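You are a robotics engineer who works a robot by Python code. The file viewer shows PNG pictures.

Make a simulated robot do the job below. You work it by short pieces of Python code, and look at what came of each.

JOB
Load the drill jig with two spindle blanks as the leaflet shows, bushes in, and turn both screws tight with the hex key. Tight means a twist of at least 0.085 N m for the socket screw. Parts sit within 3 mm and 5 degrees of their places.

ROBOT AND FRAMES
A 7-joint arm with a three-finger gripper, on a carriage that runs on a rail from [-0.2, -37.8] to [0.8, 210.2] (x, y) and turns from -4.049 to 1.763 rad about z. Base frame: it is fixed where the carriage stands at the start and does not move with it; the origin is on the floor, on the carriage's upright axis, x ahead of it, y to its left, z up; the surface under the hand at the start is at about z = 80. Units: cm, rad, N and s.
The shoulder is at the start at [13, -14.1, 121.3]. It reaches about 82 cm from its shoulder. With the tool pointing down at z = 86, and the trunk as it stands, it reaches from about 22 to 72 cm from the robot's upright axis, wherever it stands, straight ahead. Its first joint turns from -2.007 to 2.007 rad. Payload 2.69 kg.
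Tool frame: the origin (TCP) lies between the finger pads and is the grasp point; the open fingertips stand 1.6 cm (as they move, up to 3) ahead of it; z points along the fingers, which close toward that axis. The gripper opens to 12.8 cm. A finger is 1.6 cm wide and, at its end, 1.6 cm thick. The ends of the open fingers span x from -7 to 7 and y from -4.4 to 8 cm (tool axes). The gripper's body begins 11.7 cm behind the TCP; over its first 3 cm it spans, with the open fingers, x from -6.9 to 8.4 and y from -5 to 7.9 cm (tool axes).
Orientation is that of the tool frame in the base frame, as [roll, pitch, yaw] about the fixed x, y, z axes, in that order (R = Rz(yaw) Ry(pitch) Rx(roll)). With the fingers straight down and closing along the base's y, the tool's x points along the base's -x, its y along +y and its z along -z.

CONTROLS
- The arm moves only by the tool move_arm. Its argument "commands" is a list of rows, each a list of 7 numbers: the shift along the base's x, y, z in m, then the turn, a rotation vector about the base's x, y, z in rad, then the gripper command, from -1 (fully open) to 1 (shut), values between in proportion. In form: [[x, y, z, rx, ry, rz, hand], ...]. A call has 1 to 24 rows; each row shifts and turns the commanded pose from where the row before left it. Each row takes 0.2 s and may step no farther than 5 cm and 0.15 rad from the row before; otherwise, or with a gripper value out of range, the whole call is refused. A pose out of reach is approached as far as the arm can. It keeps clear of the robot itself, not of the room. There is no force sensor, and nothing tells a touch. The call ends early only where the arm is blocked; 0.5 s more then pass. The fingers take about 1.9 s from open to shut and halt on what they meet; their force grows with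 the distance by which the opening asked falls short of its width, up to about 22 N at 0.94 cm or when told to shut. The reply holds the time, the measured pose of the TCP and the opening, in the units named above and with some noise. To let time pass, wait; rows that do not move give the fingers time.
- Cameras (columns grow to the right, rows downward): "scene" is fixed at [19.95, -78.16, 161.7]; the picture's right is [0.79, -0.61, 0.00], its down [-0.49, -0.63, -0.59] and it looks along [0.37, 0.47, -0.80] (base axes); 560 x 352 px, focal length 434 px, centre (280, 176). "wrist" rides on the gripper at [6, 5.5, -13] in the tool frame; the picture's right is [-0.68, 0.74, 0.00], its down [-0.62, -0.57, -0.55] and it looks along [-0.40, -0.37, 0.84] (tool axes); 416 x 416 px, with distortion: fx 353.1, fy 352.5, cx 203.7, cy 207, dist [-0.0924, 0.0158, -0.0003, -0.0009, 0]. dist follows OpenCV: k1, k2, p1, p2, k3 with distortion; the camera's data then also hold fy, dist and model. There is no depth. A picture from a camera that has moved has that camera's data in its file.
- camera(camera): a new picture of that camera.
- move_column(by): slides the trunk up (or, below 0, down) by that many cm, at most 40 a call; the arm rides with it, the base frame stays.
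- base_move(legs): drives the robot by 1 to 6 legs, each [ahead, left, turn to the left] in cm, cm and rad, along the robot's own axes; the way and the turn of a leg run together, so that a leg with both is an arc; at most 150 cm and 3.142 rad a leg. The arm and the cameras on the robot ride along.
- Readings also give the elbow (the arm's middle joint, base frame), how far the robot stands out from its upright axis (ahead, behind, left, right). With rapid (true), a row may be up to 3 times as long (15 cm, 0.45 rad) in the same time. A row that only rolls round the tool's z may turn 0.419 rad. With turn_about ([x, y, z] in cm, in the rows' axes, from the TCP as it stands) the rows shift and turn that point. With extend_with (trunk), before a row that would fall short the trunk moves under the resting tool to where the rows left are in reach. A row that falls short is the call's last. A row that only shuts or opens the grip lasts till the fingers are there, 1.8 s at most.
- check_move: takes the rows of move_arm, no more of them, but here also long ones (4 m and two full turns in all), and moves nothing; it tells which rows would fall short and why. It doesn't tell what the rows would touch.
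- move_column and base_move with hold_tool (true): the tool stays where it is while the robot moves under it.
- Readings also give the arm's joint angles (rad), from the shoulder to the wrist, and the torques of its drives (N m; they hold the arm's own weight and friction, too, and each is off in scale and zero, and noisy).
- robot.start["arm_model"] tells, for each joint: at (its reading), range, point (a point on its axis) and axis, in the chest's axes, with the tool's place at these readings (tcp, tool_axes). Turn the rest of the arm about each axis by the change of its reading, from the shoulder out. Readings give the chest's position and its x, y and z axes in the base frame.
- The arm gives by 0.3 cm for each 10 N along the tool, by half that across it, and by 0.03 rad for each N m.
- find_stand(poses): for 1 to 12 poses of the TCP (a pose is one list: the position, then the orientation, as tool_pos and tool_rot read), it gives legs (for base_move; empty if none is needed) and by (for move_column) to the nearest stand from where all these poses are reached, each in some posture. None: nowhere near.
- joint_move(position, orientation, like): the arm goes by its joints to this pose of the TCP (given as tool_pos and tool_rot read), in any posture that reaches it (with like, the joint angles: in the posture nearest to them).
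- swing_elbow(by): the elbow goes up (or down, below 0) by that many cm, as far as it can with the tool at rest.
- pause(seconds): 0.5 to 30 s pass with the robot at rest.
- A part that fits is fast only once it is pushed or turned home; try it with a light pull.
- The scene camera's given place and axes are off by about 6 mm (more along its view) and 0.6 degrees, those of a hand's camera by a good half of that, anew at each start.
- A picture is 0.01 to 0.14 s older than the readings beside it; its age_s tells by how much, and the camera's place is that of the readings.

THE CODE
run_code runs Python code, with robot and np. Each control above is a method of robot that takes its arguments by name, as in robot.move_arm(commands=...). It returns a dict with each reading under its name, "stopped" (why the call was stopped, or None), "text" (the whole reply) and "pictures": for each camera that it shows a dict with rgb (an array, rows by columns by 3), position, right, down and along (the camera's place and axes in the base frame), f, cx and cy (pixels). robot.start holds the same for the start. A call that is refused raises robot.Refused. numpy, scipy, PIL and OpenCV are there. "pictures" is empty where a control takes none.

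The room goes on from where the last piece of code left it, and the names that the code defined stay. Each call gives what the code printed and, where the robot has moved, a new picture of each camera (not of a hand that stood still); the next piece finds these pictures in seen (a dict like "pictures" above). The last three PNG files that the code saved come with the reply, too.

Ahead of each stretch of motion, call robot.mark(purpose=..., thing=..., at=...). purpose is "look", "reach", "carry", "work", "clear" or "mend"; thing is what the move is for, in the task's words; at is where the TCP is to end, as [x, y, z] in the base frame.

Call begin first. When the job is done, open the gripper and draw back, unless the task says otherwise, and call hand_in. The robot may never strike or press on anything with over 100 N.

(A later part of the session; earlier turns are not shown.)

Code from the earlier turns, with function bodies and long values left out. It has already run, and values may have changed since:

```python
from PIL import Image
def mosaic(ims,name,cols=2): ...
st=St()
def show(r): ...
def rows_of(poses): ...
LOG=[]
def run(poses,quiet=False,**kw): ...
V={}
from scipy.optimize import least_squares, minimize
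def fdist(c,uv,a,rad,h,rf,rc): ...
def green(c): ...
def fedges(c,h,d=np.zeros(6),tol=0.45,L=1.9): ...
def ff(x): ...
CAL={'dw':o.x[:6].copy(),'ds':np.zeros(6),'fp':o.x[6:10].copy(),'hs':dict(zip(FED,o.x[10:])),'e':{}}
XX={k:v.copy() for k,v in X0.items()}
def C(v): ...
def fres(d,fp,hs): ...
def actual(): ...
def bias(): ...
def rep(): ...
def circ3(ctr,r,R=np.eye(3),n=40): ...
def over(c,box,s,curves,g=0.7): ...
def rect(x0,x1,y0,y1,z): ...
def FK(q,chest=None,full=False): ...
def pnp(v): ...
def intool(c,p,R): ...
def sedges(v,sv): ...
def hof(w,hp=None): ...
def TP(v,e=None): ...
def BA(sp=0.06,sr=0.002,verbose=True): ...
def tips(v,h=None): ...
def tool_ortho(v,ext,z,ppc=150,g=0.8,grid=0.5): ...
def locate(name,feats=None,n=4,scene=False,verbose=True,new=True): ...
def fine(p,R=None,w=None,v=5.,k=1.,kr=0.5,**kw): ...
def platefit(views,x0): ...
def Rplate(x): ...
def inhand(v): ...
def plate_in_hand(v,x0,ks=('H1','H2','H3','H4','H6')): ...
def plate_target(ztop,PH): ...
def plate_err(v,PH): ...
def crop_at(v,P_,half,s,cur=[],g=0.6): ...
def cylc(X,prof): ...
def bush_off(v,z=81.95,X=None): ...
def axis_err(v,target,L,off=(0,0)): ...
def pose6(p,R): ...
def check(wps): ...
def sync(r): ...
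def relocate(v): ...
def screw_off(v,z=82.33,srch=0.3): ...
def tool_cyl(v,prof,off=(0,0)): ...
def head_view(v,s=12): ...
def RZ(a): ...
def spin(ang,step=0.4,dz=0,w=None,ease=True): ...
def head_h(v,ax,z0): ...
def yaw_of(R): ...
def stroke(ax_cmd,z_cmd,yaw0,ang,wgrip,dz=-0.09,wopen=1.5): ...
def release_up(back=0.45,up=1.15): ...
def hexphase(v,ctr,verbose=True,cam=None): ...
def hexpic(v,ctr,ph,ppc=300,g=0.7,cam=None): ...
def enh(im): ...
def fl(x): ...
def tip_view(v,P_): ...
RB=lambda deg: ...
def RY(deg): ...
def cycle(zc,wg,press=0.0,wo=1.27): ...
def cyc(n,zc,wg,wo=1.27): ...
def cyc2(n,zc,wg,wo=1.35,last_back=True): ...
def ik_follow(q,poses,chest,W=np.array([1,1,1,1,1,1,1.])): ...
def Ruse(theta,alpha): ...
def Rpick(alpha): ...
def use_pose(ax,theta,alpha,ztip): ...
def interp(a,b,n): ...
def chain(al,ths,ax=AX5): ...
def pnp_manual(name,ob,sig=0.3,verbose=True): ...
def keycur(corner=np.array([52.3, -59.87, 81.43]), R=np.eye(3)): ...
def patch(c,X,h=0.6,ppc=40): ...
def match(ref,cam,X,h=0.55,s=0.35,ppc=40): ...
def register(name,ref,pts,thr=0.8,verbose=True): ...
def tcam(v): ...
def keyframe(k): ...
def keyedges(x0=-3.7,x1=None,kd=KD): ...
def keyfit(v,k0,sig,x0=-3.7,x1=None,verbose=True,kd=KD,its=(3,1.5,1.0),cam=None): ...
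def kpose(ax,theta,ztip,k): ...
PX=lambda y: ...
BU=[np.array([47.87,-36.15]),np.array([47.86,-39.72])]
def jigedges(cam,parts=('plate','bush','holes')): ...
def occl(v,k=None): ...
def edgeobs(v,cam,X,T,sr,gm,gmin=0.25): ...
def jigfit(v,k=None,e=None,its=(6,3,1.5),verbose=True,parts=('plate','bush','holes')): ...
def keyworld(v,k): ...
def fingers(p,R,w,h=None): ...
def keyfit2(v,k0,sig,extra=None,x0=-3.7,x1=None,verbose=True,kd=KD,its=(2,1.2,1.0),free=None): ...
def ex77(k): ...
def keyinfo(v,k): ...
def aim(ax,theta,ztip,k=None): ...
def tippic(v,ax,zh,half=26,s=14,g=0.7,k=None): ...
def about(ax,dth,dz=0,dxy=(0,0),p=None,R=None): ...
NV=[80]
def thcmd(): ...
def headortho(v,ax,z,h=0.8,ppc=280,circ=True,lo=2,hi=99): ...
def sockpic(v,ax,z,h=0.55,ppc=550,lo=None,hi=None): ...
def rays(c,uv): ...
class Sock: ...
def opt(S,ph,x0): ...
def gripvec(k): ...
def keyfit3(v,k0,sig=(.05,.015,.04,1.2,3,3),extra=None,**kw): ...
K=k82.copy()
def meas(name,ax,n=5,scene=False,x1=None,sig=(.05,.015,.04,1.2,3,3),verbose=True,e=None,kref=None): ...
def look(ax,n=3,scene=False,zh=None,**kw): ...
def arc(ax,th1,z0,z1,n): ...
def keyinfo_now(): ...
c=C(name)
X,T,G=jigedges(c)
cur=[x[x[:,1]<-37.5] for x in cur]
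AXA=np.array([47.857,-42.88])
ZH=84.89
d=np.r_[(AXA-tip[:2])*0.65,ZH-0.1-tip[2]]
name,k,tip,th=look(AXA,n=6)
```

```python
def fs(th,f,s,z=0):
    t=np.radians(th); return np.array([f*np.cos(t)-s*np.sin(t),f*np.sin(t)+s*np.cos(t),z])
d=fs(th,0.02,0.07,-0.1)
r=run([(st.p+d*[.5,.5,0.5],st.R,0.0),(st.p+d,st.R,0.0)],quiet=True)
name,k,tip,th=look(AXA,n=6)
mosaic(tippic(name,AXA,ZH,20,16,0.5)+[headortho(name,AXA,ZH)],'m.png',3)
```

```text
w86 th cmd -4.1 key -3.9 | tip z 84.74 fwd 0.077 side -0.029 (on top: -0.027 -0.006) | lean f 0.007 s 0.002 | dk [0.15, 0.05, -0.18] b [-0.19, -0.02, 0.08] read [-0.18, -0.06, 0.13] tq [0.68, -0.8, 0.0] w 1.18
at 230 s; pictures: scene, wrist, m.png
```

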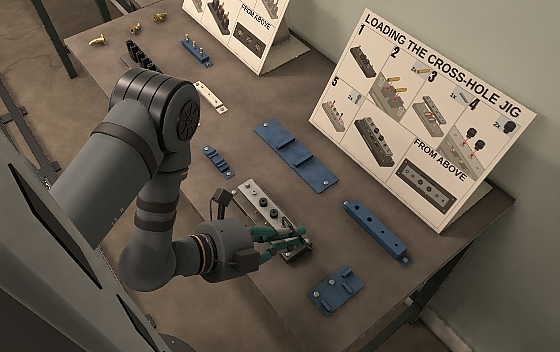

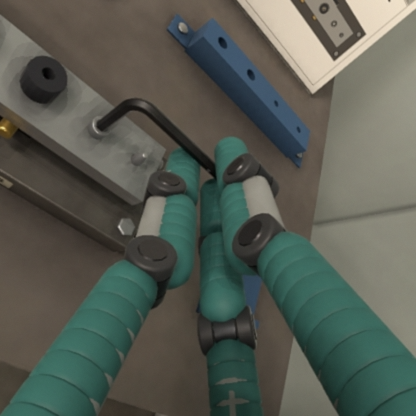

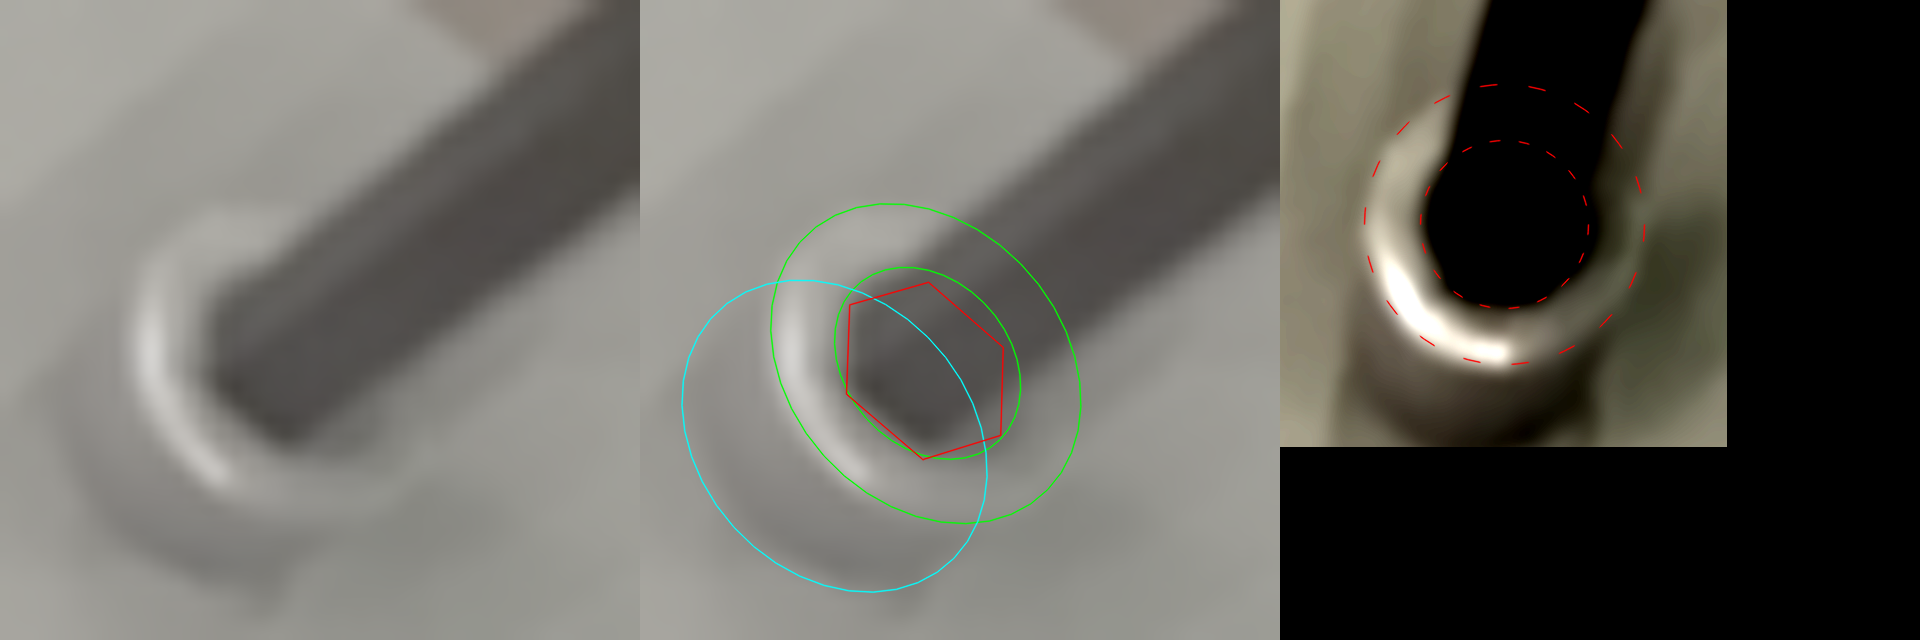

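```python
d=fs(th,0.0,0.01,-0.2)
r=run([(st.p+d*0.5,st.R,0.0),(st.p+d,st.R,0.0)],quiet=True)
name,k,tip,th=look(AXA,n=6)
mosaic(tippic(name,AXA,ZH,20,16,0.5)+[headortho(name,AXA,ZH)],'m.png',3)
```

```text
w87 th cmd -4.1 key -4.3 | tip z 84.46 fwd 0.271 side -0.054 (on top: -0.033 0.013) | lean f 0.051 s -0.006 | dk [2.64, 0.31, 0.07] b [-0.18, -0.0, 0.04] read [-0.02, -0.1, 0.05] tq [-0.15, -1.21, -0.01] w 1.18
at 230 s; pictures: scene, wrist, m.png
```

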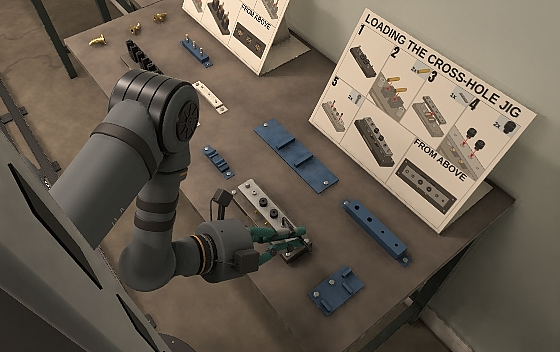

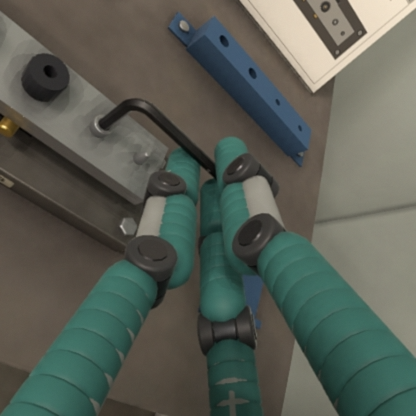

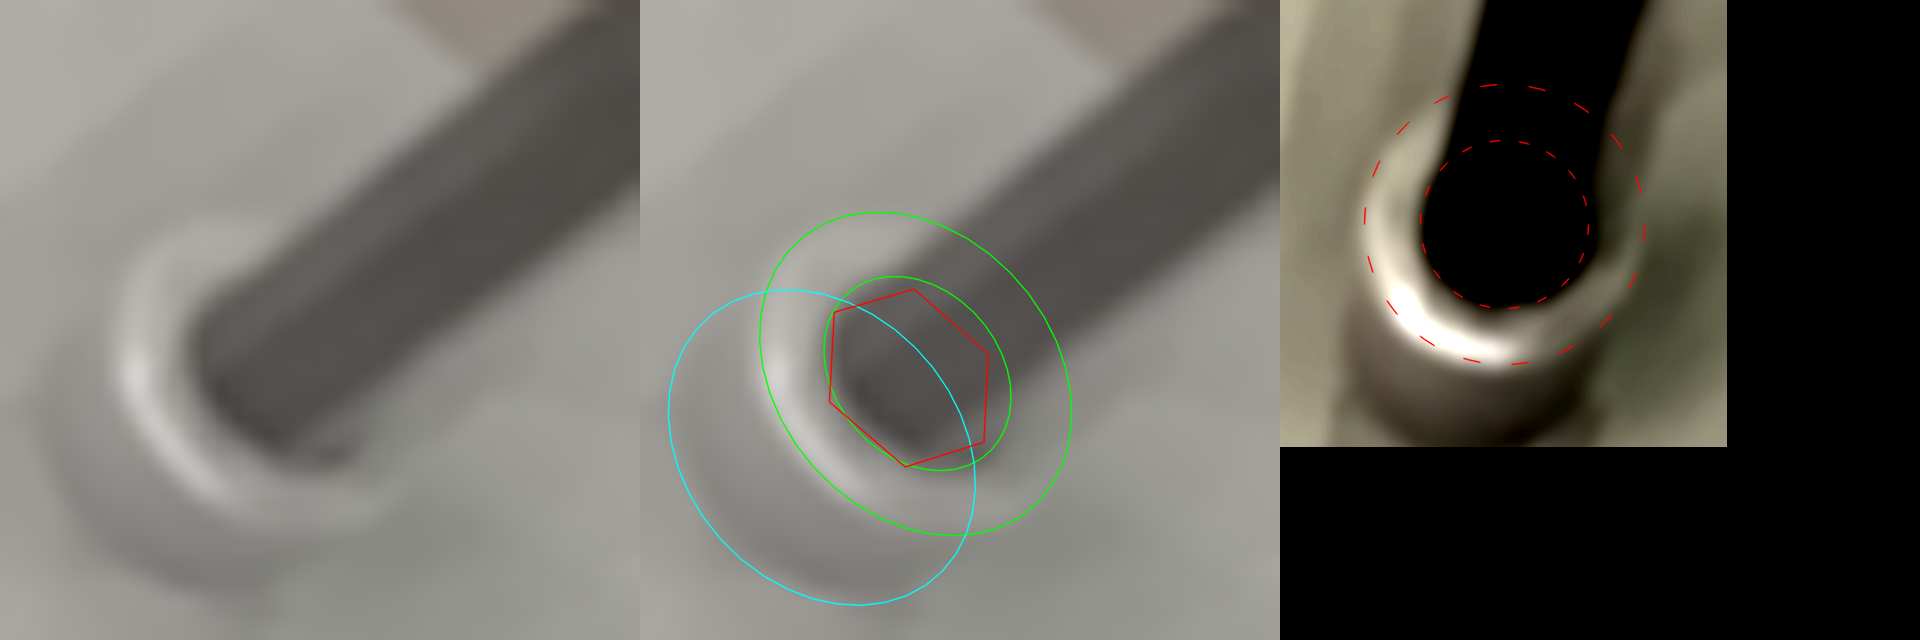

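```python
for l in LOG[-13:]: print(l['time_s'],l['joint angles'],l['joint torques'])
# gravity model for the joints, from all readings
def gfeat(q):
    P_,Q,Ts=FK(q,None,True); g=np.array([0,0,-1.]); pts=[Ts[3][0],Ts[5][0],P_-Q[:,2]*15]
    return Ts,P_,Q
def grav_rows(q):
    P_,Q,Ts=FK(q,None,True); g=np.array([0,0,-1.]); W_=Ts[5][0]; rows={}
    for j in (4,5,6):
        pt,a=Ts[j]; rows[j]=[1]+[a@np.cross(Q[:,i],g) for i in range(3)]+[a@np.cross((W_-pt)/30,g)]
    return rows
L=[l for l in LOG[:-1] if 'joint angles' in l and l['time_s'] not in (223.9,224.4,224.5,224.6)]
GM={}
for j in (4,5,6):
    A=np.array([grav_rows(np.array(l['joint angles']))[j] for l in L]); y=np.array([l['joint torques'][j] for l in L])
    o=least_squares(lambda x:np.r_[A@x-y,0.01*x],np.zeros(5),loss='soft_l1',f_scale=0.08); GM[j]=o.x; print(j,o.x.round(2),'mad',np.median(np.abs(o.fun[:-5])).round(3),(A@o.x-y)[-12:].round(2))
def load(l=None):
    l=st.last if l is None else l; q=np.array(l['joint angles']); gr=grav_rows(q)
    return np.array([l['joint torques'][j]-gr[j]@GM[j] for j in (4,5,6)])
def wrenchmap(l=None):
    """drive torques (q5,q6,q7) that 1 N at the key's tip (fwd, side, up) and 1 N m (ccw on the key) call for"""
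    l=st.last if l is None else l; P_,Q,Ts=FK(np.array(l['joint angles']),None,True); c0,Rk=keyframe(K); tip=P_+Q@(c0+Rk[:,1]*3.29); th=thcmd()
    return -np.array([[Ts[j][1]@np.cross((tip-Ts[j][0])/100,f) for f in (fs(th,1,0),fs(th,0,1),fs(th,0,0,1))]+[Ts[j][1][2]] for j in (4,5,6)])
print(load().round(2)); print(wrenchmap().round(3))
k=keyfit3(name,K,(.05,.015,.04,0.3,3,3),x1=2.6); print(keyinfo(name,k)[:2])
```

```text
215.4 [0.098, 0.688, 1.094, 1.785, 0.204, 0.466, 1.923] [0.71, 0.01, -13.72, -1.53, 0.06, 0.24, 0.01]
216.6 [0.101, 0.679, 0.986, 1.836, 0.147, 0.531, 1.955] [1.06, -0.35, -13.51, -1.83, 0.12, 0.34, -0.05]
221.3 [0.946, -2.121, 1.333, 2.354, 1.831, -1.274, 2.519] [0.87, 0.24, -9.98, 3.39, 0.88, -0.86, -0.02]
222.4 [0.81, -1.962, 1.288, 2.238, 2.03, -1.14, 2.278] [0.68, -0.1, -10.92, 2.95, 0.53, -1.12, 0.06]
223.3 [0.81, -1.967, 1.3, 2.231, 2.026, -1.138, 2.288] [0.22, -0.63, -10.22, 2.11, 0.62, -1.05, -0.02]
223.9 [0.77, -1.927, 1.307, 2.194, 2.098, -1.133, 2.244] [0.27, -1.2, -10.45, 1.55, -0.42, -0.54, -0.15]
224.5 [0.707, -1.841, 1.293, 2.14, 2.215, -1.117, 2.161] [0.56, -0.45, -10.5, 1.33, -0.26, -0.45, -0.21]
226.1 [0.878, -2.019, 1.265, 2.318, 1.902, -1.178, 2.37] [-0.25, -0.56, -10.34, 2.67, 0.8, -1.03, 0.01]
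227.8 [1.515, -2.053, 1.398, 2.403, 1.204, -1.934, 2.541] [-0.03, 0.44, -11.03, 1.99, 0.77, -0.79, 0.0]
228.4 [1.503, -2.044, 1.403, 2.391, 1.204, -1.922, 2.532] [0.14, -0.17, -11.15, 1.99, 0.78, -0.79, 0.01]
229.2 [1.51, -2.046, 1.414, 2.384, 1.203, -1.927, 2.534] [0.24, -0.09, -11.1, 1.91, 0.7, -0.88, 0.03]
229.7 [1.504, -2.046, 1.417, 2.379, 1.204, -1.923, 2.532] [0.05, -0.08, -11.31, 1.83, 0.68, -0.8, 0.0]
230.4 [1.503, -2.051, 1.426, 2.368, 1.211, -1.916, 2.532] [-1.09, -0.68, -11.11, 1.75, -0.15, -1.21, -0.01]
4 [-0.01  0.06 -0.1  -2.03  0.01] mad 0.074 [-0.11 -0.08 -0.03 -0.08  0.05  0.09  0.01 -0.06 -0.05 -0.06  0.02  0.04]
5 [-0.03 -0.06  0.06 -1.96  0.  ] mad 0.095 [ 0.08  0.22  0.03 -0.08 -0.01  0.02 -0.05  0.02  0.01  0.    0.1   0.01]
6 [ 0.01 -0.    0.14  0.    0.01] mad 0.033 [ 0.03  0.04  0.    0.06  0.03 -0.05  0.03  0.    0.01  0.   -0.02  0.01]
[-0.88 -0.43 -0.02]
[[-0.09  0.3  -0.08  0.8 ]
 [ 0.06  0.21  0.11  0.89]
 [-0.03 -0.03 -0.04  0.5 ]]
w87 k [4.871, 0.36, 1.729, 30.706, -2.812, -2.239] tip [4.999, -2.468, 3.405] n 61 rms 0.35 [-0.  -0.2  0.1]
(array([ 47.99, -42.94,  84.44]), np.float64(-4.439644359525516))
at 230 s; pictures: none, as the robot has not moved
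```

```python
rr=robot.camera(camera='wrist'); print([k for k in rr.keys()])
def force():
    M=wrenchmap()[:,:3]; W=np.array([1/0.12,1/0.12,1/0.035]); A=np.vstack([M*W[:,None],np.diag([1/1.5,1/5,1/3])])
    return np.linalg.lstsq(A,np.r_[load()*W,0,0,0],rcond=None)[0]
def look2(ax,n=3,scene=False):
    NV[0]+=1; name='w%d'%NV[0]
    k,tip,th=meas(name,ax,n=n,scene=scene,verbose=False,x1=2.6,sig=(.05,.015,.04,0.2,3,3),kref=KL[0]); KL[0]=np.r_[k[:3],K[3],k[4:]]
    t=np.radians(th); d=tip[:2]-ax; u=np.array([np.cos(t),np.sin(t)]); s=np.array([-np.sin(t),np.cos(t)]); F=force()
    print('%s cmd %.1f key %.1f | z %.2f fwd %.2f side %.2f | yaw %.2f pitch %.2f | b'%(name,thcmd(),th,tip[2],d@u,d@s,k[4]-K[4],k[5]-K[5]),st.b.round(2).tolist(),'F',F.round(1).tolist(),'load',load().round(2).tolist(),'w',st.last['grip_width'])
    return name,k,tip,th,F
def pivot():
    c0,Rk=keyframe(K); return (st.p+st.R@(c0+Rk[:,1]*3.29))[:2]
def step(dth,dv=(0,0,0),n=1):
    o=np.r_[pivot()-fs(thcmd(),PIV,0)[:2],0]; out=[]
    for t in np.arange(1,n+1)/n:
        Q=RZ(np.radians(dth*t)); out.append((o+Q@(st.p-o)+np.array(dv)*t,Q@st.R,0.0))
    return out
PIV=0.06; KL=[K.copy()]; F=force(); print(F)
y0=K[4]+0.35
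for i in range(4):
    r=run(step(-6,fs(thcmd(),0,np.clip(F[1]*0.012,-.05,.05))),quiet=True); name,k,tip,th,F=look2(AXA)
    if k[4]-y0<-1.0 or r['stopped'] or abs(F[1])>5: break
mosaic(tippic(name,AXA,ZH,20,16,0.5)+[headortho(name,AXA,ZH)],'m.png',3)
```

```text
['stopped', 'text', 'taken', 'pictures']
[ 0.27 -2.56  1.4 ]
w88 cmd -10.1 key -10.5 | z 84.46 fwd 0.11 side -0.06 | yaw 0.39 pitch 0.43 | b [-0.22, 0.03, 0.07] F [0.4, -4.2, 1.9] load [-1.42, -0.69, 0.01] w 1.18
w89 cmd -16.1 key -16.3 | z 84.45 fwd 0.12 side -0.07 | yaw 0.02 pitch -0.01 | b [-0.2, 0.03, 0.0] F [0.4, -2.7, 2.4] load [-1.05, -0.26, -0.05] w 1.2
w90 cmd -22.1 key -22.1 | z 84.44 fwd 0.13 side -0.08 | yaw -0.28 pitch -0.40 | b [-0.18, 0.06, -0.02] F [0.7, -4.3, 3.7] load [-1.61, -0.33, -0.07] w 1.2
w91 cmd -28.1 key -27.8 | z 84.44 fwd 0.14 side -0.09 | yaw -0.51 pitch -0.20 | b [-0.12, 0.07, -0.0] F [0.1, -1.0, 0.4] load [-0.27, -0.2, -0.02] w 1.19
at 233 s; pictures: scene, wrist, m.png
```

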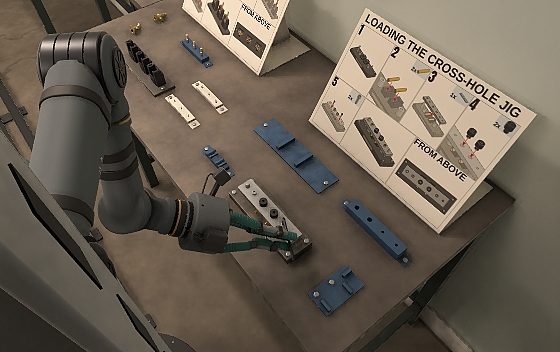

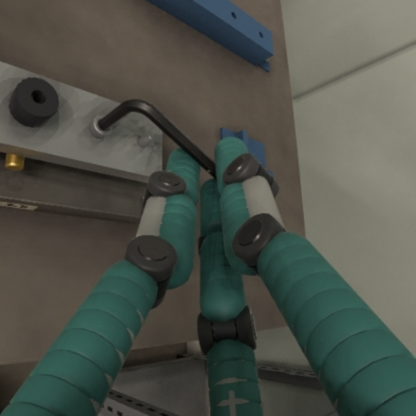

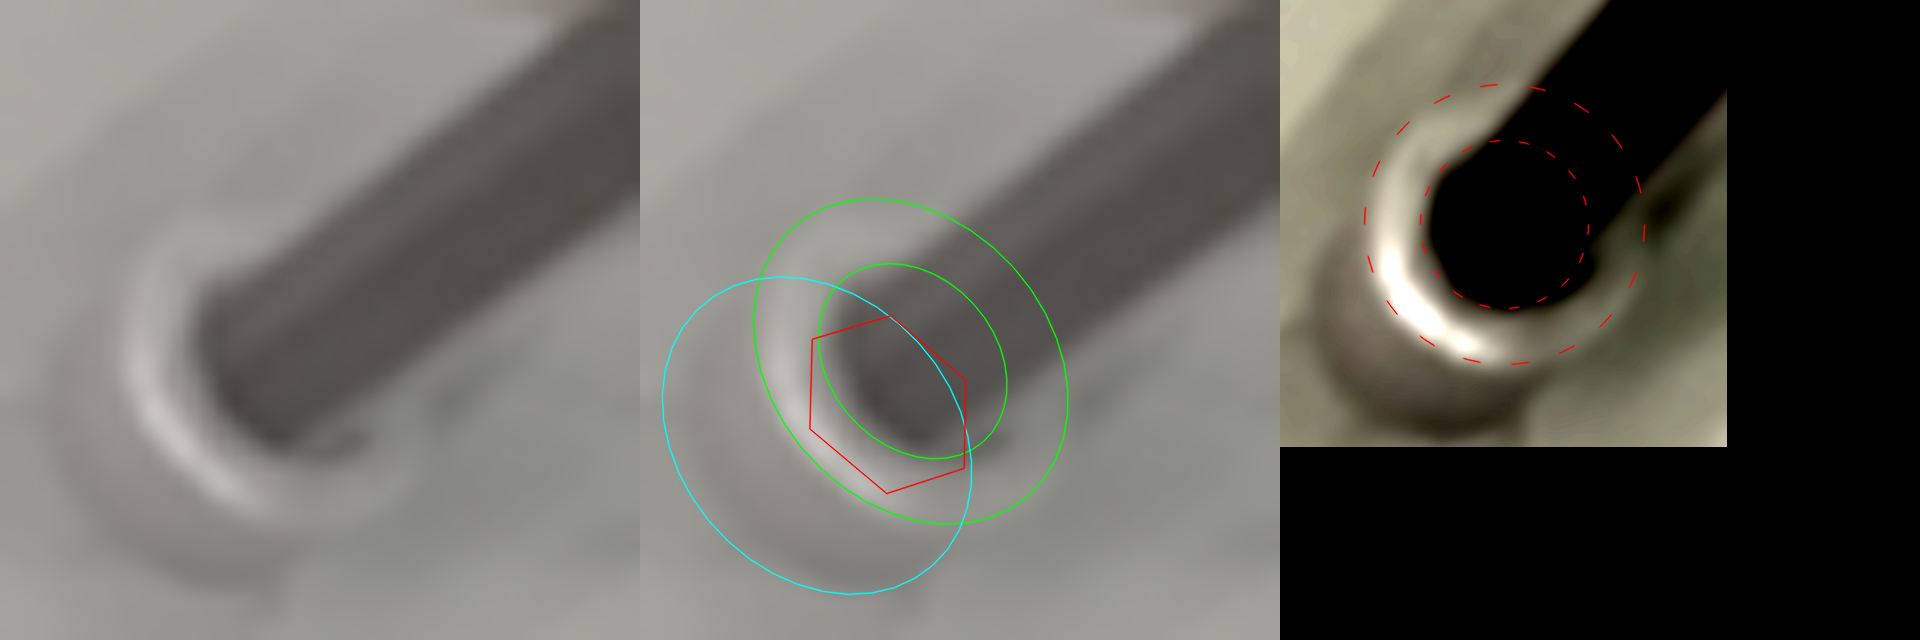

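```python
PIV=0.12
def turn_on(ax,th_end,dth=6,lim=0.9,zt=84.44):
    global F,name,k,tip,th
    while thcmd()-dth>th_end-0.5:
        yp=KL[0][4]; thp=th; cp=thcmd()
        dz=np.clip((F[2]-1.2)*0.012,-0.03,0.03)
        r=run(step(-dth,fs(thcmd(),np.clip(F[0]*0.015,-.04,.04),np.clip(F[1]*0.014,-.06,.06),dz)),quiet=True); name,k,tip,th,F=look2(ax)
        lag=(th-thp)-(thcmd()-cp)
        if k[4]-yp<-lim or lag>lim+0.3 or r['stopped'] or abs(F[1])>6 or tip[2]>zt+0.12: print('halt: lag %.1f'%lag); return False
    return True
turn_on(AXA,-70)
mosaic(tippic(name,AXA,ZH,20,16,0.5)+[headortho(name,AXA,ZH)],'m.png',3)
```

```text
w92 cmd -34.1 key -33.8 | z 84.42 fwd 0.13 side -0.08 | yaw -0.27 pitch -0.31 | b [-0.14, 0.09, -0.02] F [0.1, 0.2, 0.4] load [-0.0, 0.13, -0.02] w 1.19
w93 cmd -40.1 key -39.5 | z 84.42 fwd 0.13 side -0.08 | yaw -0.38 pitch -0.38 | b [-0.14, 0.05, -0.02] F [0.4, -1.8, 2.1] load [-0.64, 0.08, -0.06] w 1.19
w94 cmd -46.1 key -46.2 | z 84.40 fwd 0.14 side -0.08 | yaw -0.23 pitch -0.25 | b [-0.15, 0.14, -0.02] F [0.2, -0.6, 0.9] load [-0.21, 0.1, -0.03] w 1.19
w95 cmd -52.1 key -52.1 | z 84.37 fwd 0.19 side -0.09 | yaw -0.20 pitch -0.10 | b [-0.12, 0.13, -0.01] F [0.2, -3.1, 1.1] load [-0.83, -0.03, 0.05] w 1.15
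w96 cmd -58.1 key -58.2 | z 84.33 fwd 0.23 side -0.10 | yaw -0.20 pitch -0.01 | b [-0.08, 0.12, -0.06] F [0.1, -2.8, 0.6] load [-0.72, -0.07, 0.06] w 1.15
w97 cmd -64.1 key -64.1 | z 84.27 fwd 0.28 side -0.10 | yaw 0.00 pitch -0.22 | b [-0.1, 0.08, -0.18] F [0.1, 0.4, 0.5] load [0.09, 0.16, -0.02] w 1.2
w98 cmd -70.1 key -70.3 | z 84.33 fwd 0.21 side -0.09 | yaw 0.01 pitch -0.22 | b [-0.11, 0.17, -0.06] F [0.3, -0.8, 1.6] load [-0.21, 0.37, -0.03] w 1.2
at 237 s; pictures: scene, wrist, m.png
```

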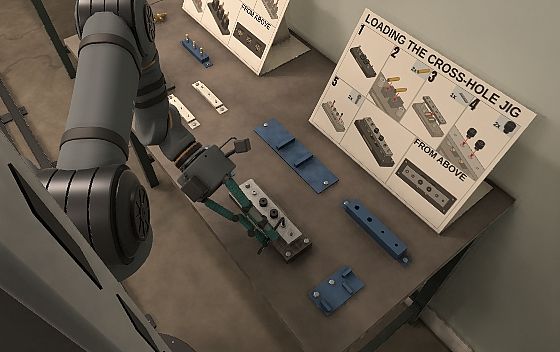

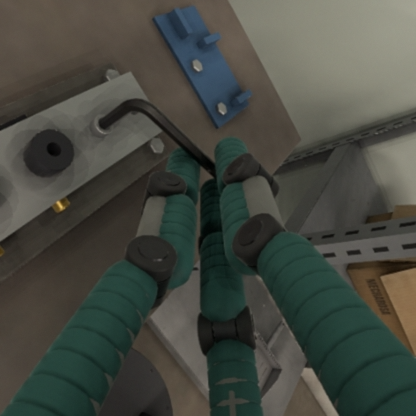

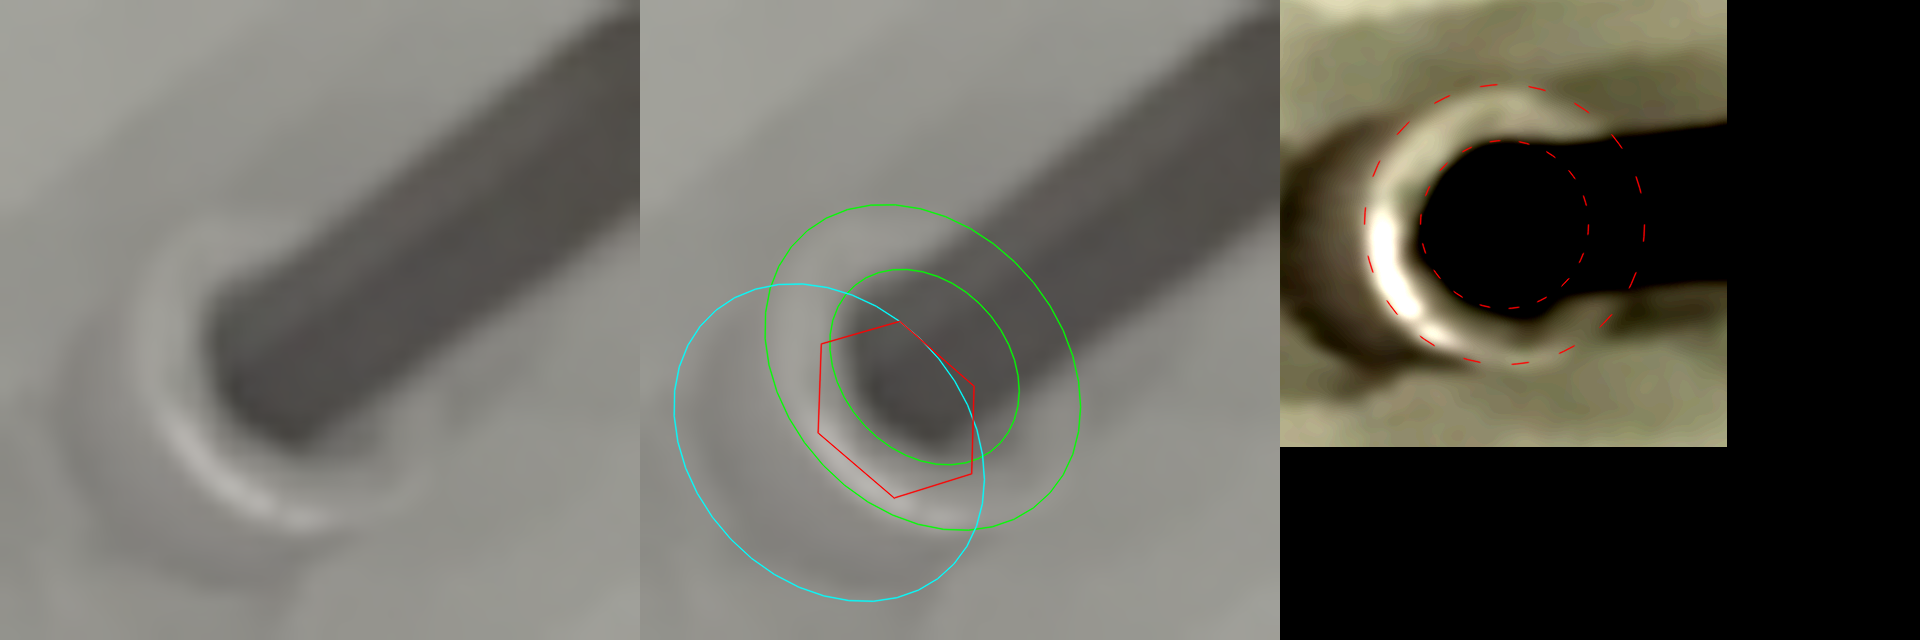

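```python
print(robot.check_move(commands=rows_of(step(-42,n=6)))['text'], robot.check_move(commands=rows_of(step(-48,n=6)))['text'])
turn_on(AXA,-112,dth=7)
print(st.last['joint angles'])
mosaic(tippic(name,AXA,ZH,20,16,0.5)+[headortho(name,AXA,ZH)],'m.png',3)
```

```text
every row is in reach every row is in reach
w99 cmd -77.1 key -77.1 | z 84.35 fwd 0.17 side -0.08 | yaw 0.18 pitch -0.05 | b [-0.11, 0.2, -0.02] F [0.0, -0.1, 0.2] load [-0.04, -0.03, -0.03] w 1.2
w100 cmd -84.1 key -84.3 | z 84.46 fwd 0.23 side -0.09 | yaw 0.19 pitch -0.03 | b [-0.08, 0.18, 0.13] F [0.1, 1.3, 0.7] load [0.37, 0.22, -0.07] w 1.2
w101 cmd -91.1 key -91.0 | z 84.28 fwd 0.27 side -0.10 | yaw 0.11 pitch -0.10 | b [-0.15, 0.14, -0.07] F [-0.1, 0.9, -0.7] load [0.21, -0.21, -0.03] w 1.15
w102 cmd -98.1 key -97.6 | z 84.02 fwd 0.49 side -0.18 | yaw -0.17 pitch -0.06 | b [-0.31, -0.02, -0.36] F [0.1, -1.5, 0.4] load [-0.41, 0.0, 0.02] w 1.15
w103 cmd -105.1 key -104.4 | z 83.89 fwd 0.56 side -0.24 | yaw -0.21 pitch -0.25 | b [-0.45, 0.06, -0.65] F [0.2, -2.0, 1.2] load [-0.52, 0.19, -0.0] w 1.15
w104 cmd -112.1 key -111.1 | z 83.42 fwd 1.01 side -0.27 | yaw -0.15 pitch -0.16 | b [-0.64, -0.31, -1.11] F [0.3, -1.9, 1.4] load [-0.47, 0.31, 0.02] w 1.22
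[-0.368, -0.009, 1.456, 1.485, 2.88, -1.415, 1.773]
at 241 s; pictures: scene, wrist, m.png
```

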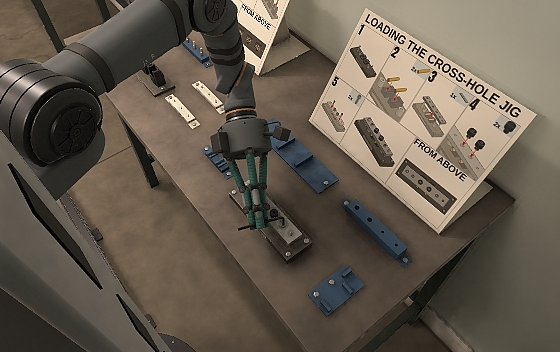

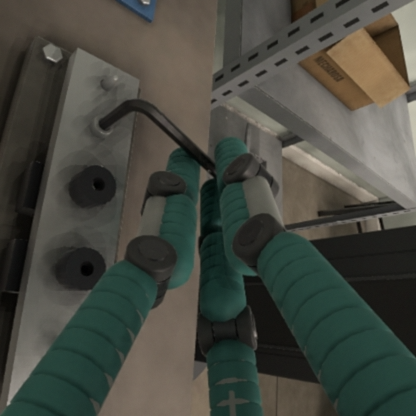

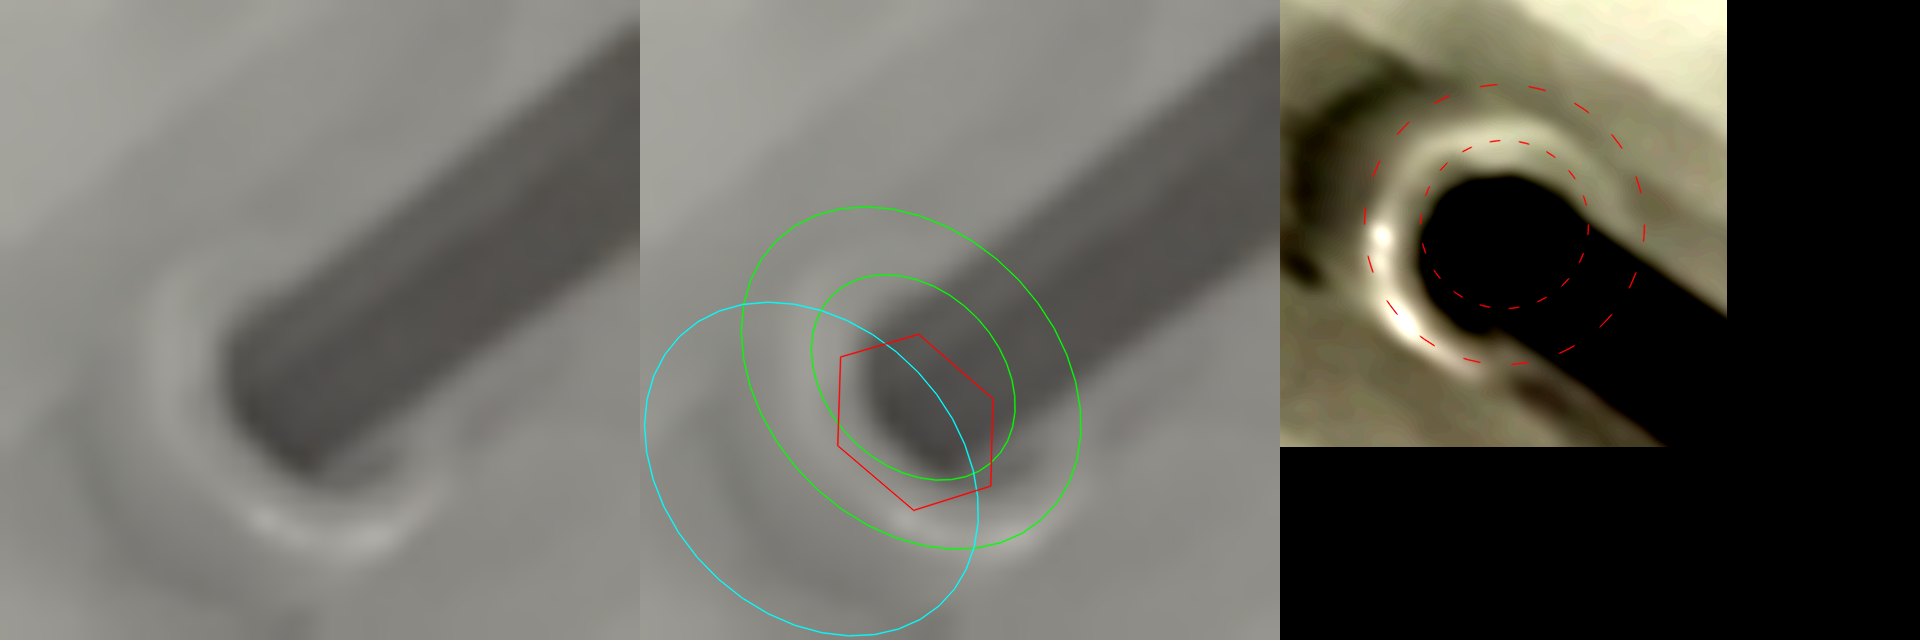

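```python
TIPK=np.array([0.06,3.29-0.17,0.125])     # tip in the key's frame, as calibrated in the socket
def keyinfo(v,k):
    cw,Rw=keyworld(v,k); tip=cw+Rw@TIPK; th=np.degrees(np.arctan2(Rw[1,0],Rw[0,0]))-90
    return tip,(th+180)%360-180,Rw
def kpose(ax,theta,ztip,k):
    c0,R=keyframe(k); th=np.radians(theta); Rw=np.array([[-np.sin(th),0,-np.cos(th)],[np.cos(th),0,-np.sin(th)],[0,-1,0]]); Rt=Rw@R.T
    return np.r_[ax,ztip]-Rt@(c0+R@TIPK),Rt
def pivot():
    c0,Rk=keyframe(K); return (st.p+st.R@(c0+Rk@TIPK))[:2]
PIV=0
for v in ('w84','w85','w86','w88','w92'): print(v,keyinfo(v,V[v]['k'])[0]-np.r_[AXA,0])
st.b=np.array([-0.2,0.02,0.04]); st.B=TP('w86')[1]@V['w86']['cR'].T; BB=(st.b.copy(),st.B.copy())
K=np.r_[KL[0]]
def swing(ax,th0,th1,z0,z1,om=33):
    n=int(np.ceil(abs(th1-th0)/(om*0.2)))+2; w=np.ones(n); w[0]=0.4;w[1]=0.8;w[-2]=0.7;w[-1]=0.3
    return [(*aim(ax,th0+(th1-th0)*t,z0+(z1-z0)*max(0,(t-0.8)/0.2)),0.0) for t in np.cumsum(w)/w.sum()]
P_=[(st.p+[0,0,0.35],st.R,0.0),(st.p+[0,0,0.9],st.R,0.0)]+swing(AXA,-112,11,85.7,85.25)
print(len(P_),robot.check_move(commands=rows_of(P_))['text'])
robot.mark(purpose='work',thing='hex key in the far screw',at=[float(x) for x in kpose(AXA,11,84.6,K)[0].round(1)])
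r=run(P_); name,k,tip,th=look(AXA,n=6,scene=True)
mosaic(tippic(name,AXA,ZH,20,16,0.5)+[headortho(name,AXA,ZH)],'m.png',3)
```

```text
w84 [-0.02  0.09 85.26]
w85 [-0.13 -0.04 85.02]
w86 [-0.05  0.03 84.91]
w88 [-0.02  0.   84.63]
w92 [-0.01 -0.02 84.59]
23 every row is in reach
t 246.0 pos [47.05, -48.0, 89.39] cmd [ 47.14 -47.91  89.17] rot err [-0.007, 0.004, -0.003] w 1.14 stop None
  q [1.307, -1.463, 1.477, 2.539, 1.009, -2.466, 2.512] tq [-0.08, 0.39, -10.89, 2.65, 0.0, -0.83, -0.04]
w105 th cmd 10.8 key 11.1 | tip z 85.31 fwd -0.120 side -0.042 (on top: 0.164 -0.110) | lean f -0.011 s 0.001 | dk [-0.39, -0.32, -0.27] b [-0.27, -0.04, 0.1] read [-0.09, -0.09, 0.22] tq [0.0, -0.83, -0.04] w 1.14
at 246 s; pictures: scene, wrist, m.png
```

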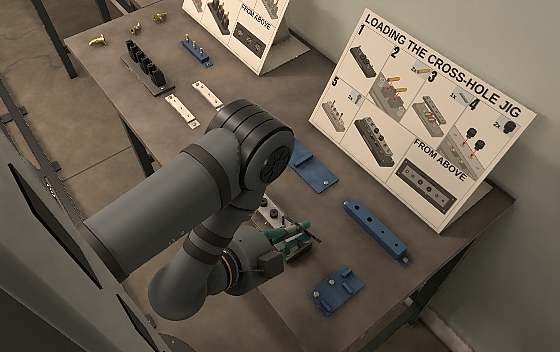

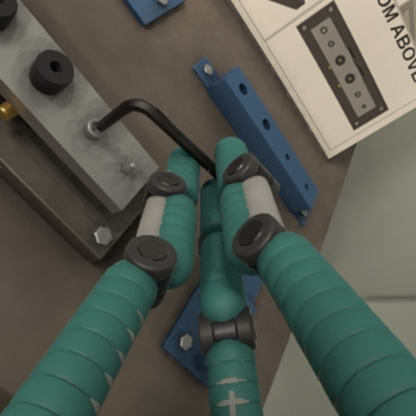

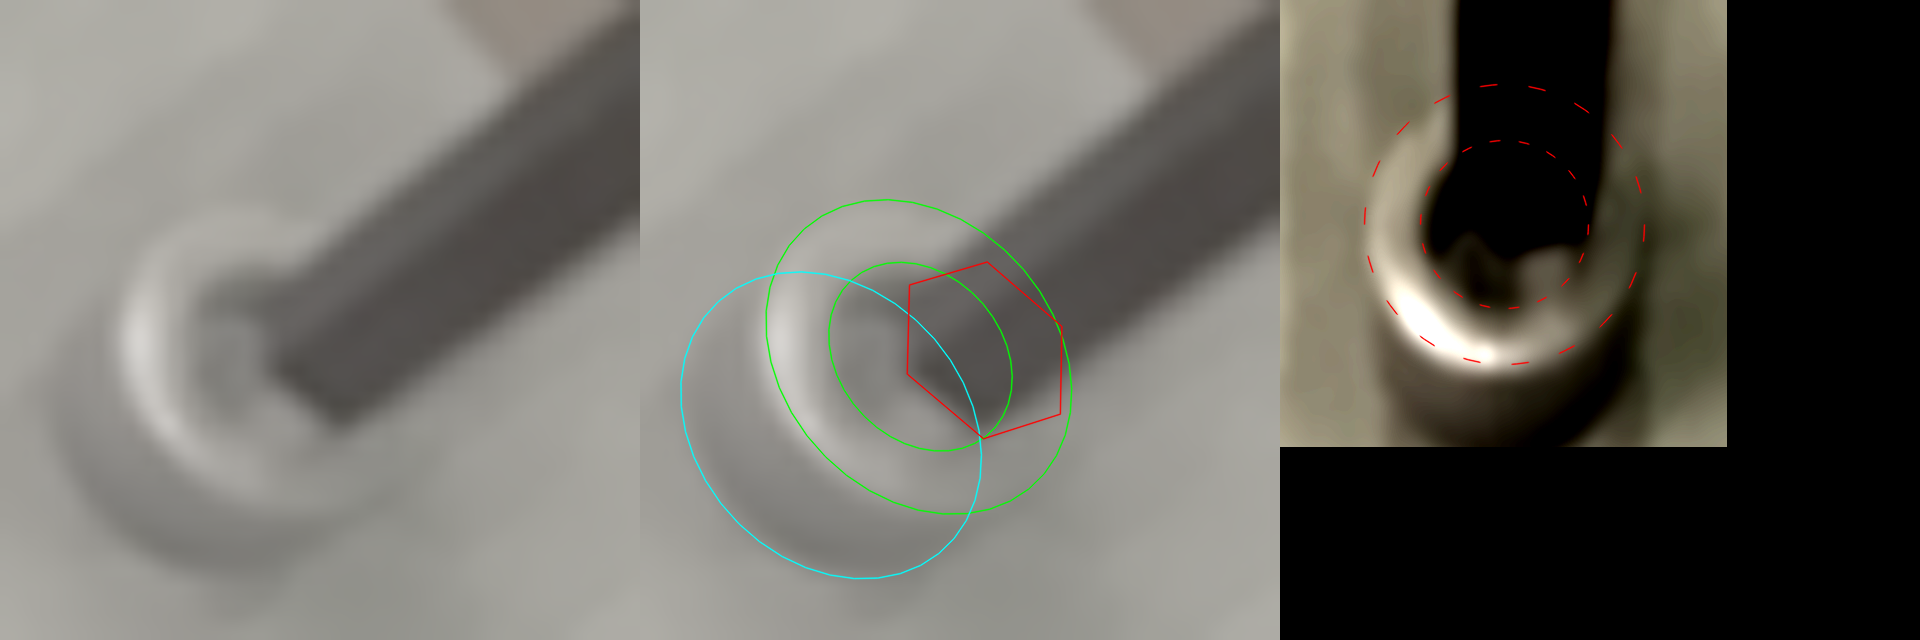

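```python
ZH=84.86; print(load().round(2)); K=np.r_[k]
def centre(ax,z,gain=0.7):
    global name,k,tip,th
    d=np.r_[(ax-tip[:2])*gain,z-tip[2]]
    r=run([(st.p+d*[.8,.8,0.4],st.R,0.0),(st.p+d*[1,1,0.8],st.R,0.0),(st.p+d,st.R,0.0)],quiet=True)
    name,k,tip,th=look(ax,n=5); print('   moved',d.round(3).tolist(),'F',force().round(1).tolist(),load().round(2).tolist())
centre(AXA,ZH+0.02)
mosaic(tippic(name,AXA,ZH,20,16,0.5)+[headortho(name,AXA,ZH)],'m.png',3)
```

```text
[-0.11 -0.03 -0.05]
w106 th cmd 11.1 key 11.3 | tip z 84.84 fwd 0.010 side -0.016 (on top: -0.003 -0.013) | lean f -0.017 s 0.003 | dk [-0.36, -0.11, -0.04] b [-0.18, -0.04, 0.05] read [-0.02, -0.12, 0.15] tq [0.1, -0.89, -0.04] w 1.14
   moved [0.077, 0.045, -0.427] F [0.1, -0.1, 0.7] [0.0, -0.01, -0.05]
at 247 s; pictures: scene, wrist, m.png
```

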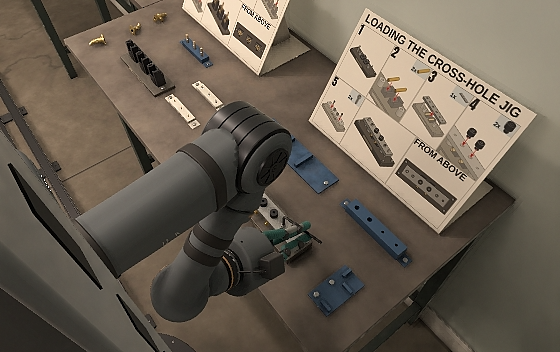

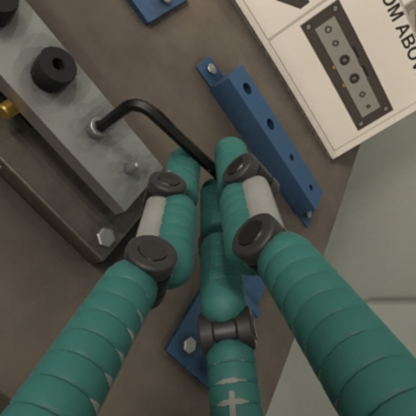

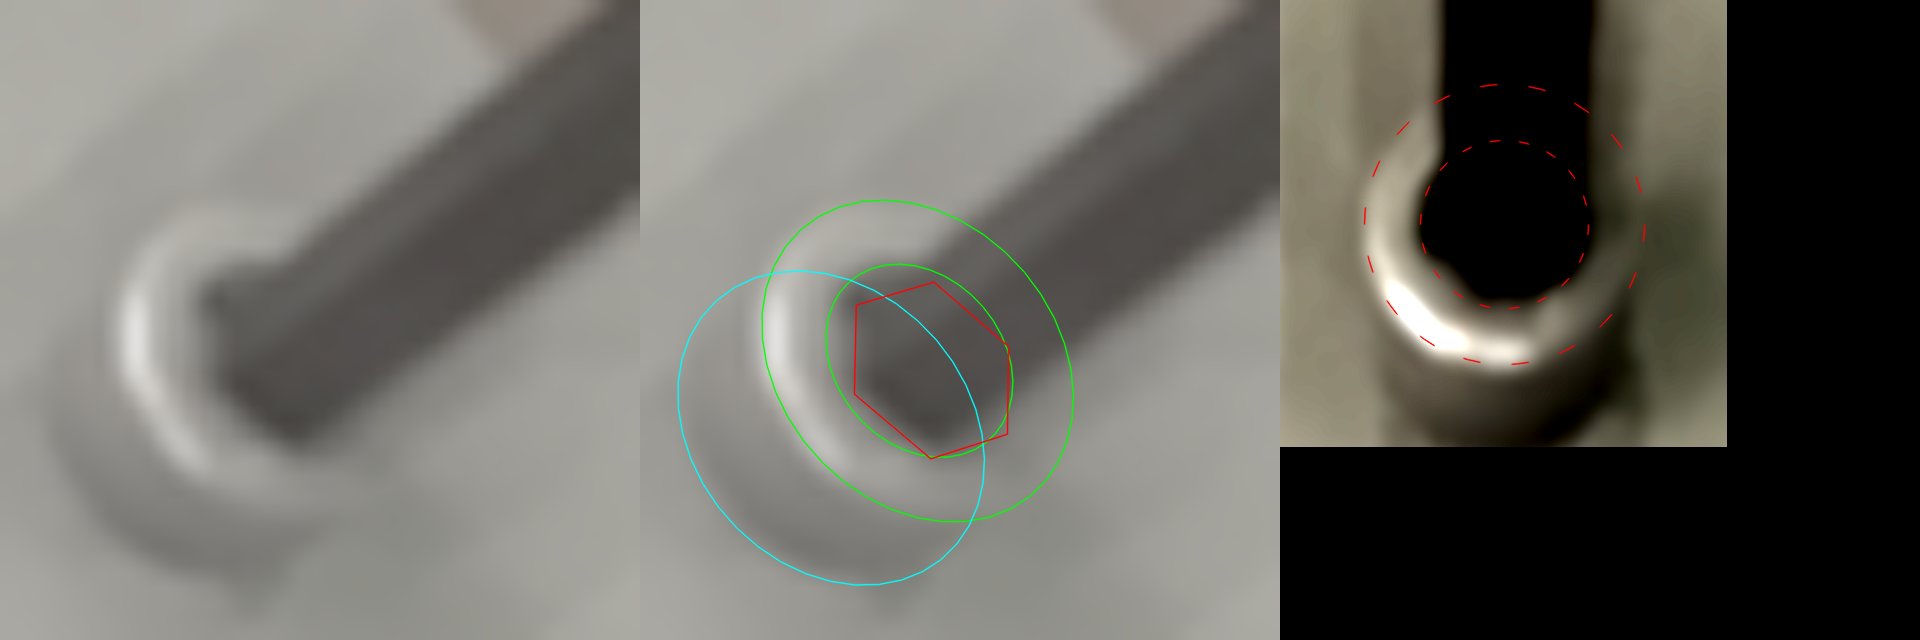

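```python
d=fs(th,-0.005,0.01,-0.24)
r=run([(st.p+d*0.5,st.R,0.0),(st.p+d,st.R,0.0)],quiet=True)
KL=[K.copy()]; name,k,tip,th,F=look2(AXA,n=5)
mosaic(tippic(name,AXA,ZH,20,16,0.5)+[headortho(name,AXA,ZH)],'m.png',3)
```

```text
w107 cmd 11.1 key 11.2 | z 84.57 fwd 0.12 side -0.02 | yaw 0.06 pitch 0.35 | b [-0.14, -0.01, 0.05] F [-0.1, 0.5, -0.5] load [0.09, 0.13, 0.04] w 1.14
at 248 s; pictures: scene, wrist, m.png
```

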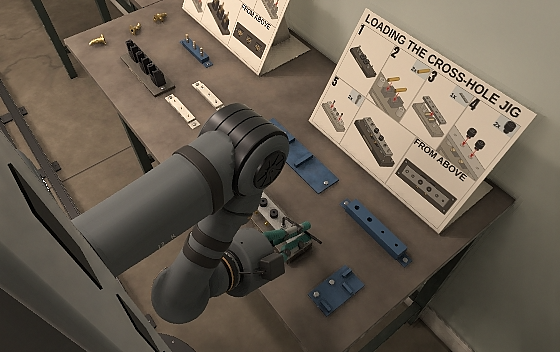

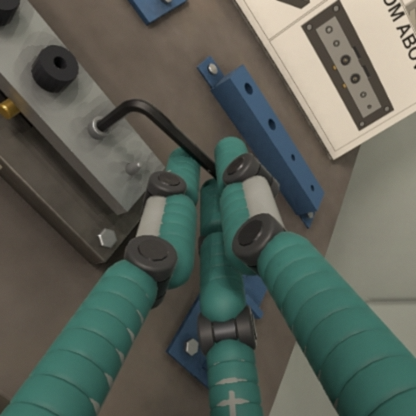

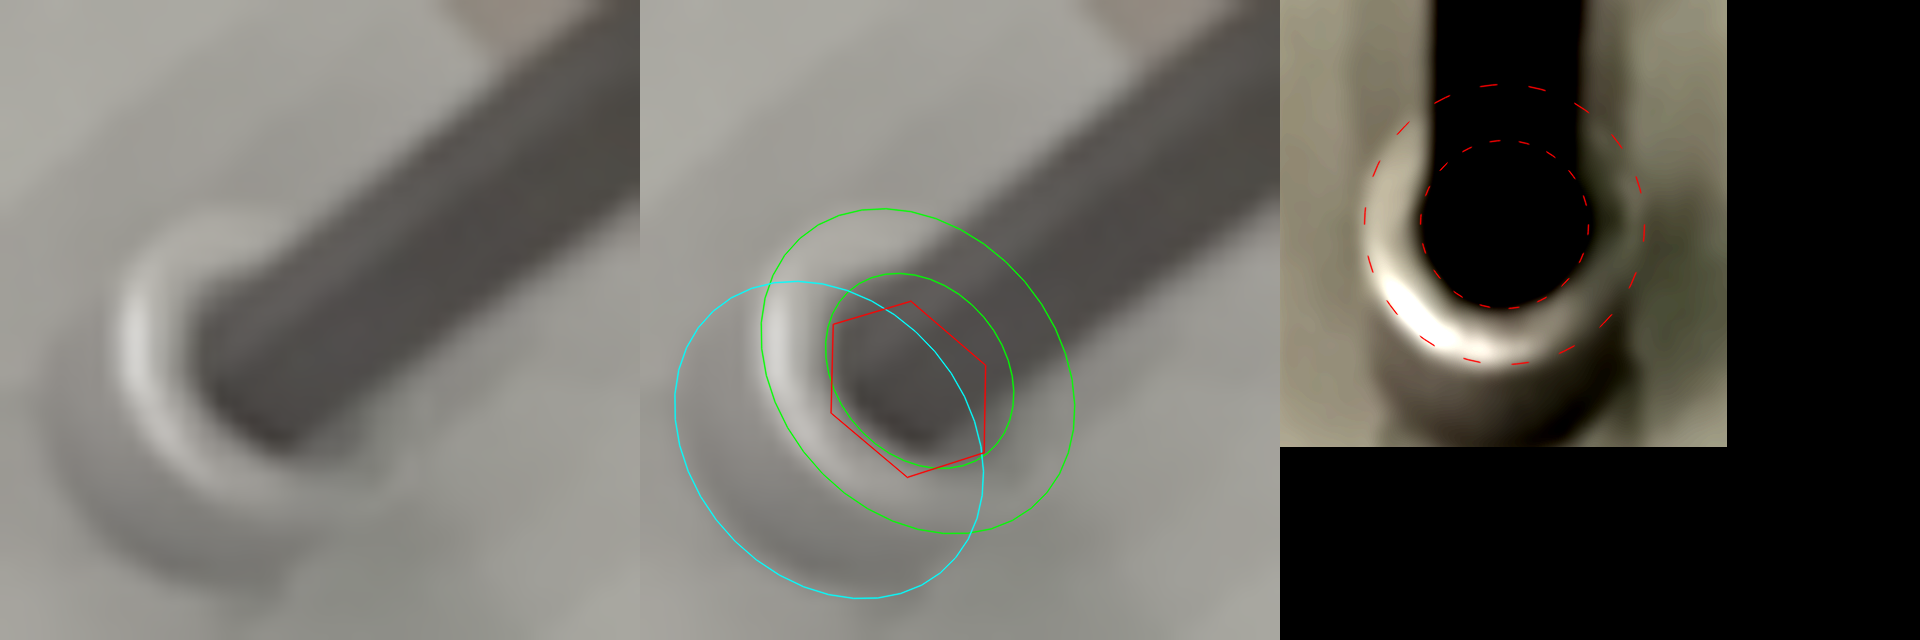

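```python
PIV=0.04; F=np.array([0,0,-1.5])
turn_on(AXA,-45,dth=7,zt=84.6)
mosaic(tippic(name,AXA,ZH,20,16,0.5)+[headortho(name,AXA,ZH)],'m.png',3)
```

```text
w108 cmd 4.1 key 4.9 | z 84.48 fwd 0.07 side -0.02 | yaw -0.55 pitch -0.09 | b [-0.11, -0.06, -0.05] F [-0.0, 0.9, -0.1] load [0.27, 0.17, -0.02] w 1.14
w109 cmd -2.9 key -2.2 | z 84.47 fwd 0.03 side -0.01 | yaw -0.61 pitch -0.43 | b [-0.16, -0.06, -0.04] F [0.4, -0.6, 2.0] load [-0.4, 0.13, -0.07] w 1.19
w110 cmd -9.9 key -9.0 | z 84.47 fwd 0.05 side -0.02 | yaw -0.93 pitch -0.30 | b [-0.13, -0.08, -0.05] F [0.2, -1.1, 0.9] load [-0.47, -0.08, 0.01] w 1.18
w111 cmd -16.9 key -16.0 | z 84.50 fwd 0.03 side -0.03 | yaw -1.12 pitch -0.54 | b [-0.16, -0.05, -0.02] F [0.5, -4.4, 2.6] load [-1.53, -0.66, -0.01] w 1.21
w112 cmd -23.9 key -22.5 | z 84.51 fwd 0.06 side -0.03 | yaw -1.34 pitch -0.17 | b [-0.06, -0.06, 0.0] F [-0.2, -0.4, -1.2] load [0.12, -0.29, 0.05] w 1.21
w113 cmd -30.9 key -29.3 | z 84.51 fwd 0.07 side -0.04 | yaw -1.25 pitch -0.65 | b [-0.08, -0.11, -0.01] F [0.3, -0.6, 1.8] load [-0.36, 0.09, -0.1] w 1.14
w114 cmd -37.9 key -36.8 | z 84.51 fwd 0.11 side -0.05 | yaw -1.36 pitch -0.32 | b [-0.08, -0.03, 0.06] F [0.1, -3.6, 0.3] load [-0.89, -0.49, 0.09] w 1.24
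w115 cmd -44.9 key -43.6 | z 84.51 fwd 0.11 side -0.05 | yaw -1.41 pitch -0.42 | b [-0.07, -0.05, 0.03] F [-0.3, -1.0, -1.9] load [-0.07, -0.45, 0.13] w 1.24
at 253 s; pictures: scene, wrist, m.png
```

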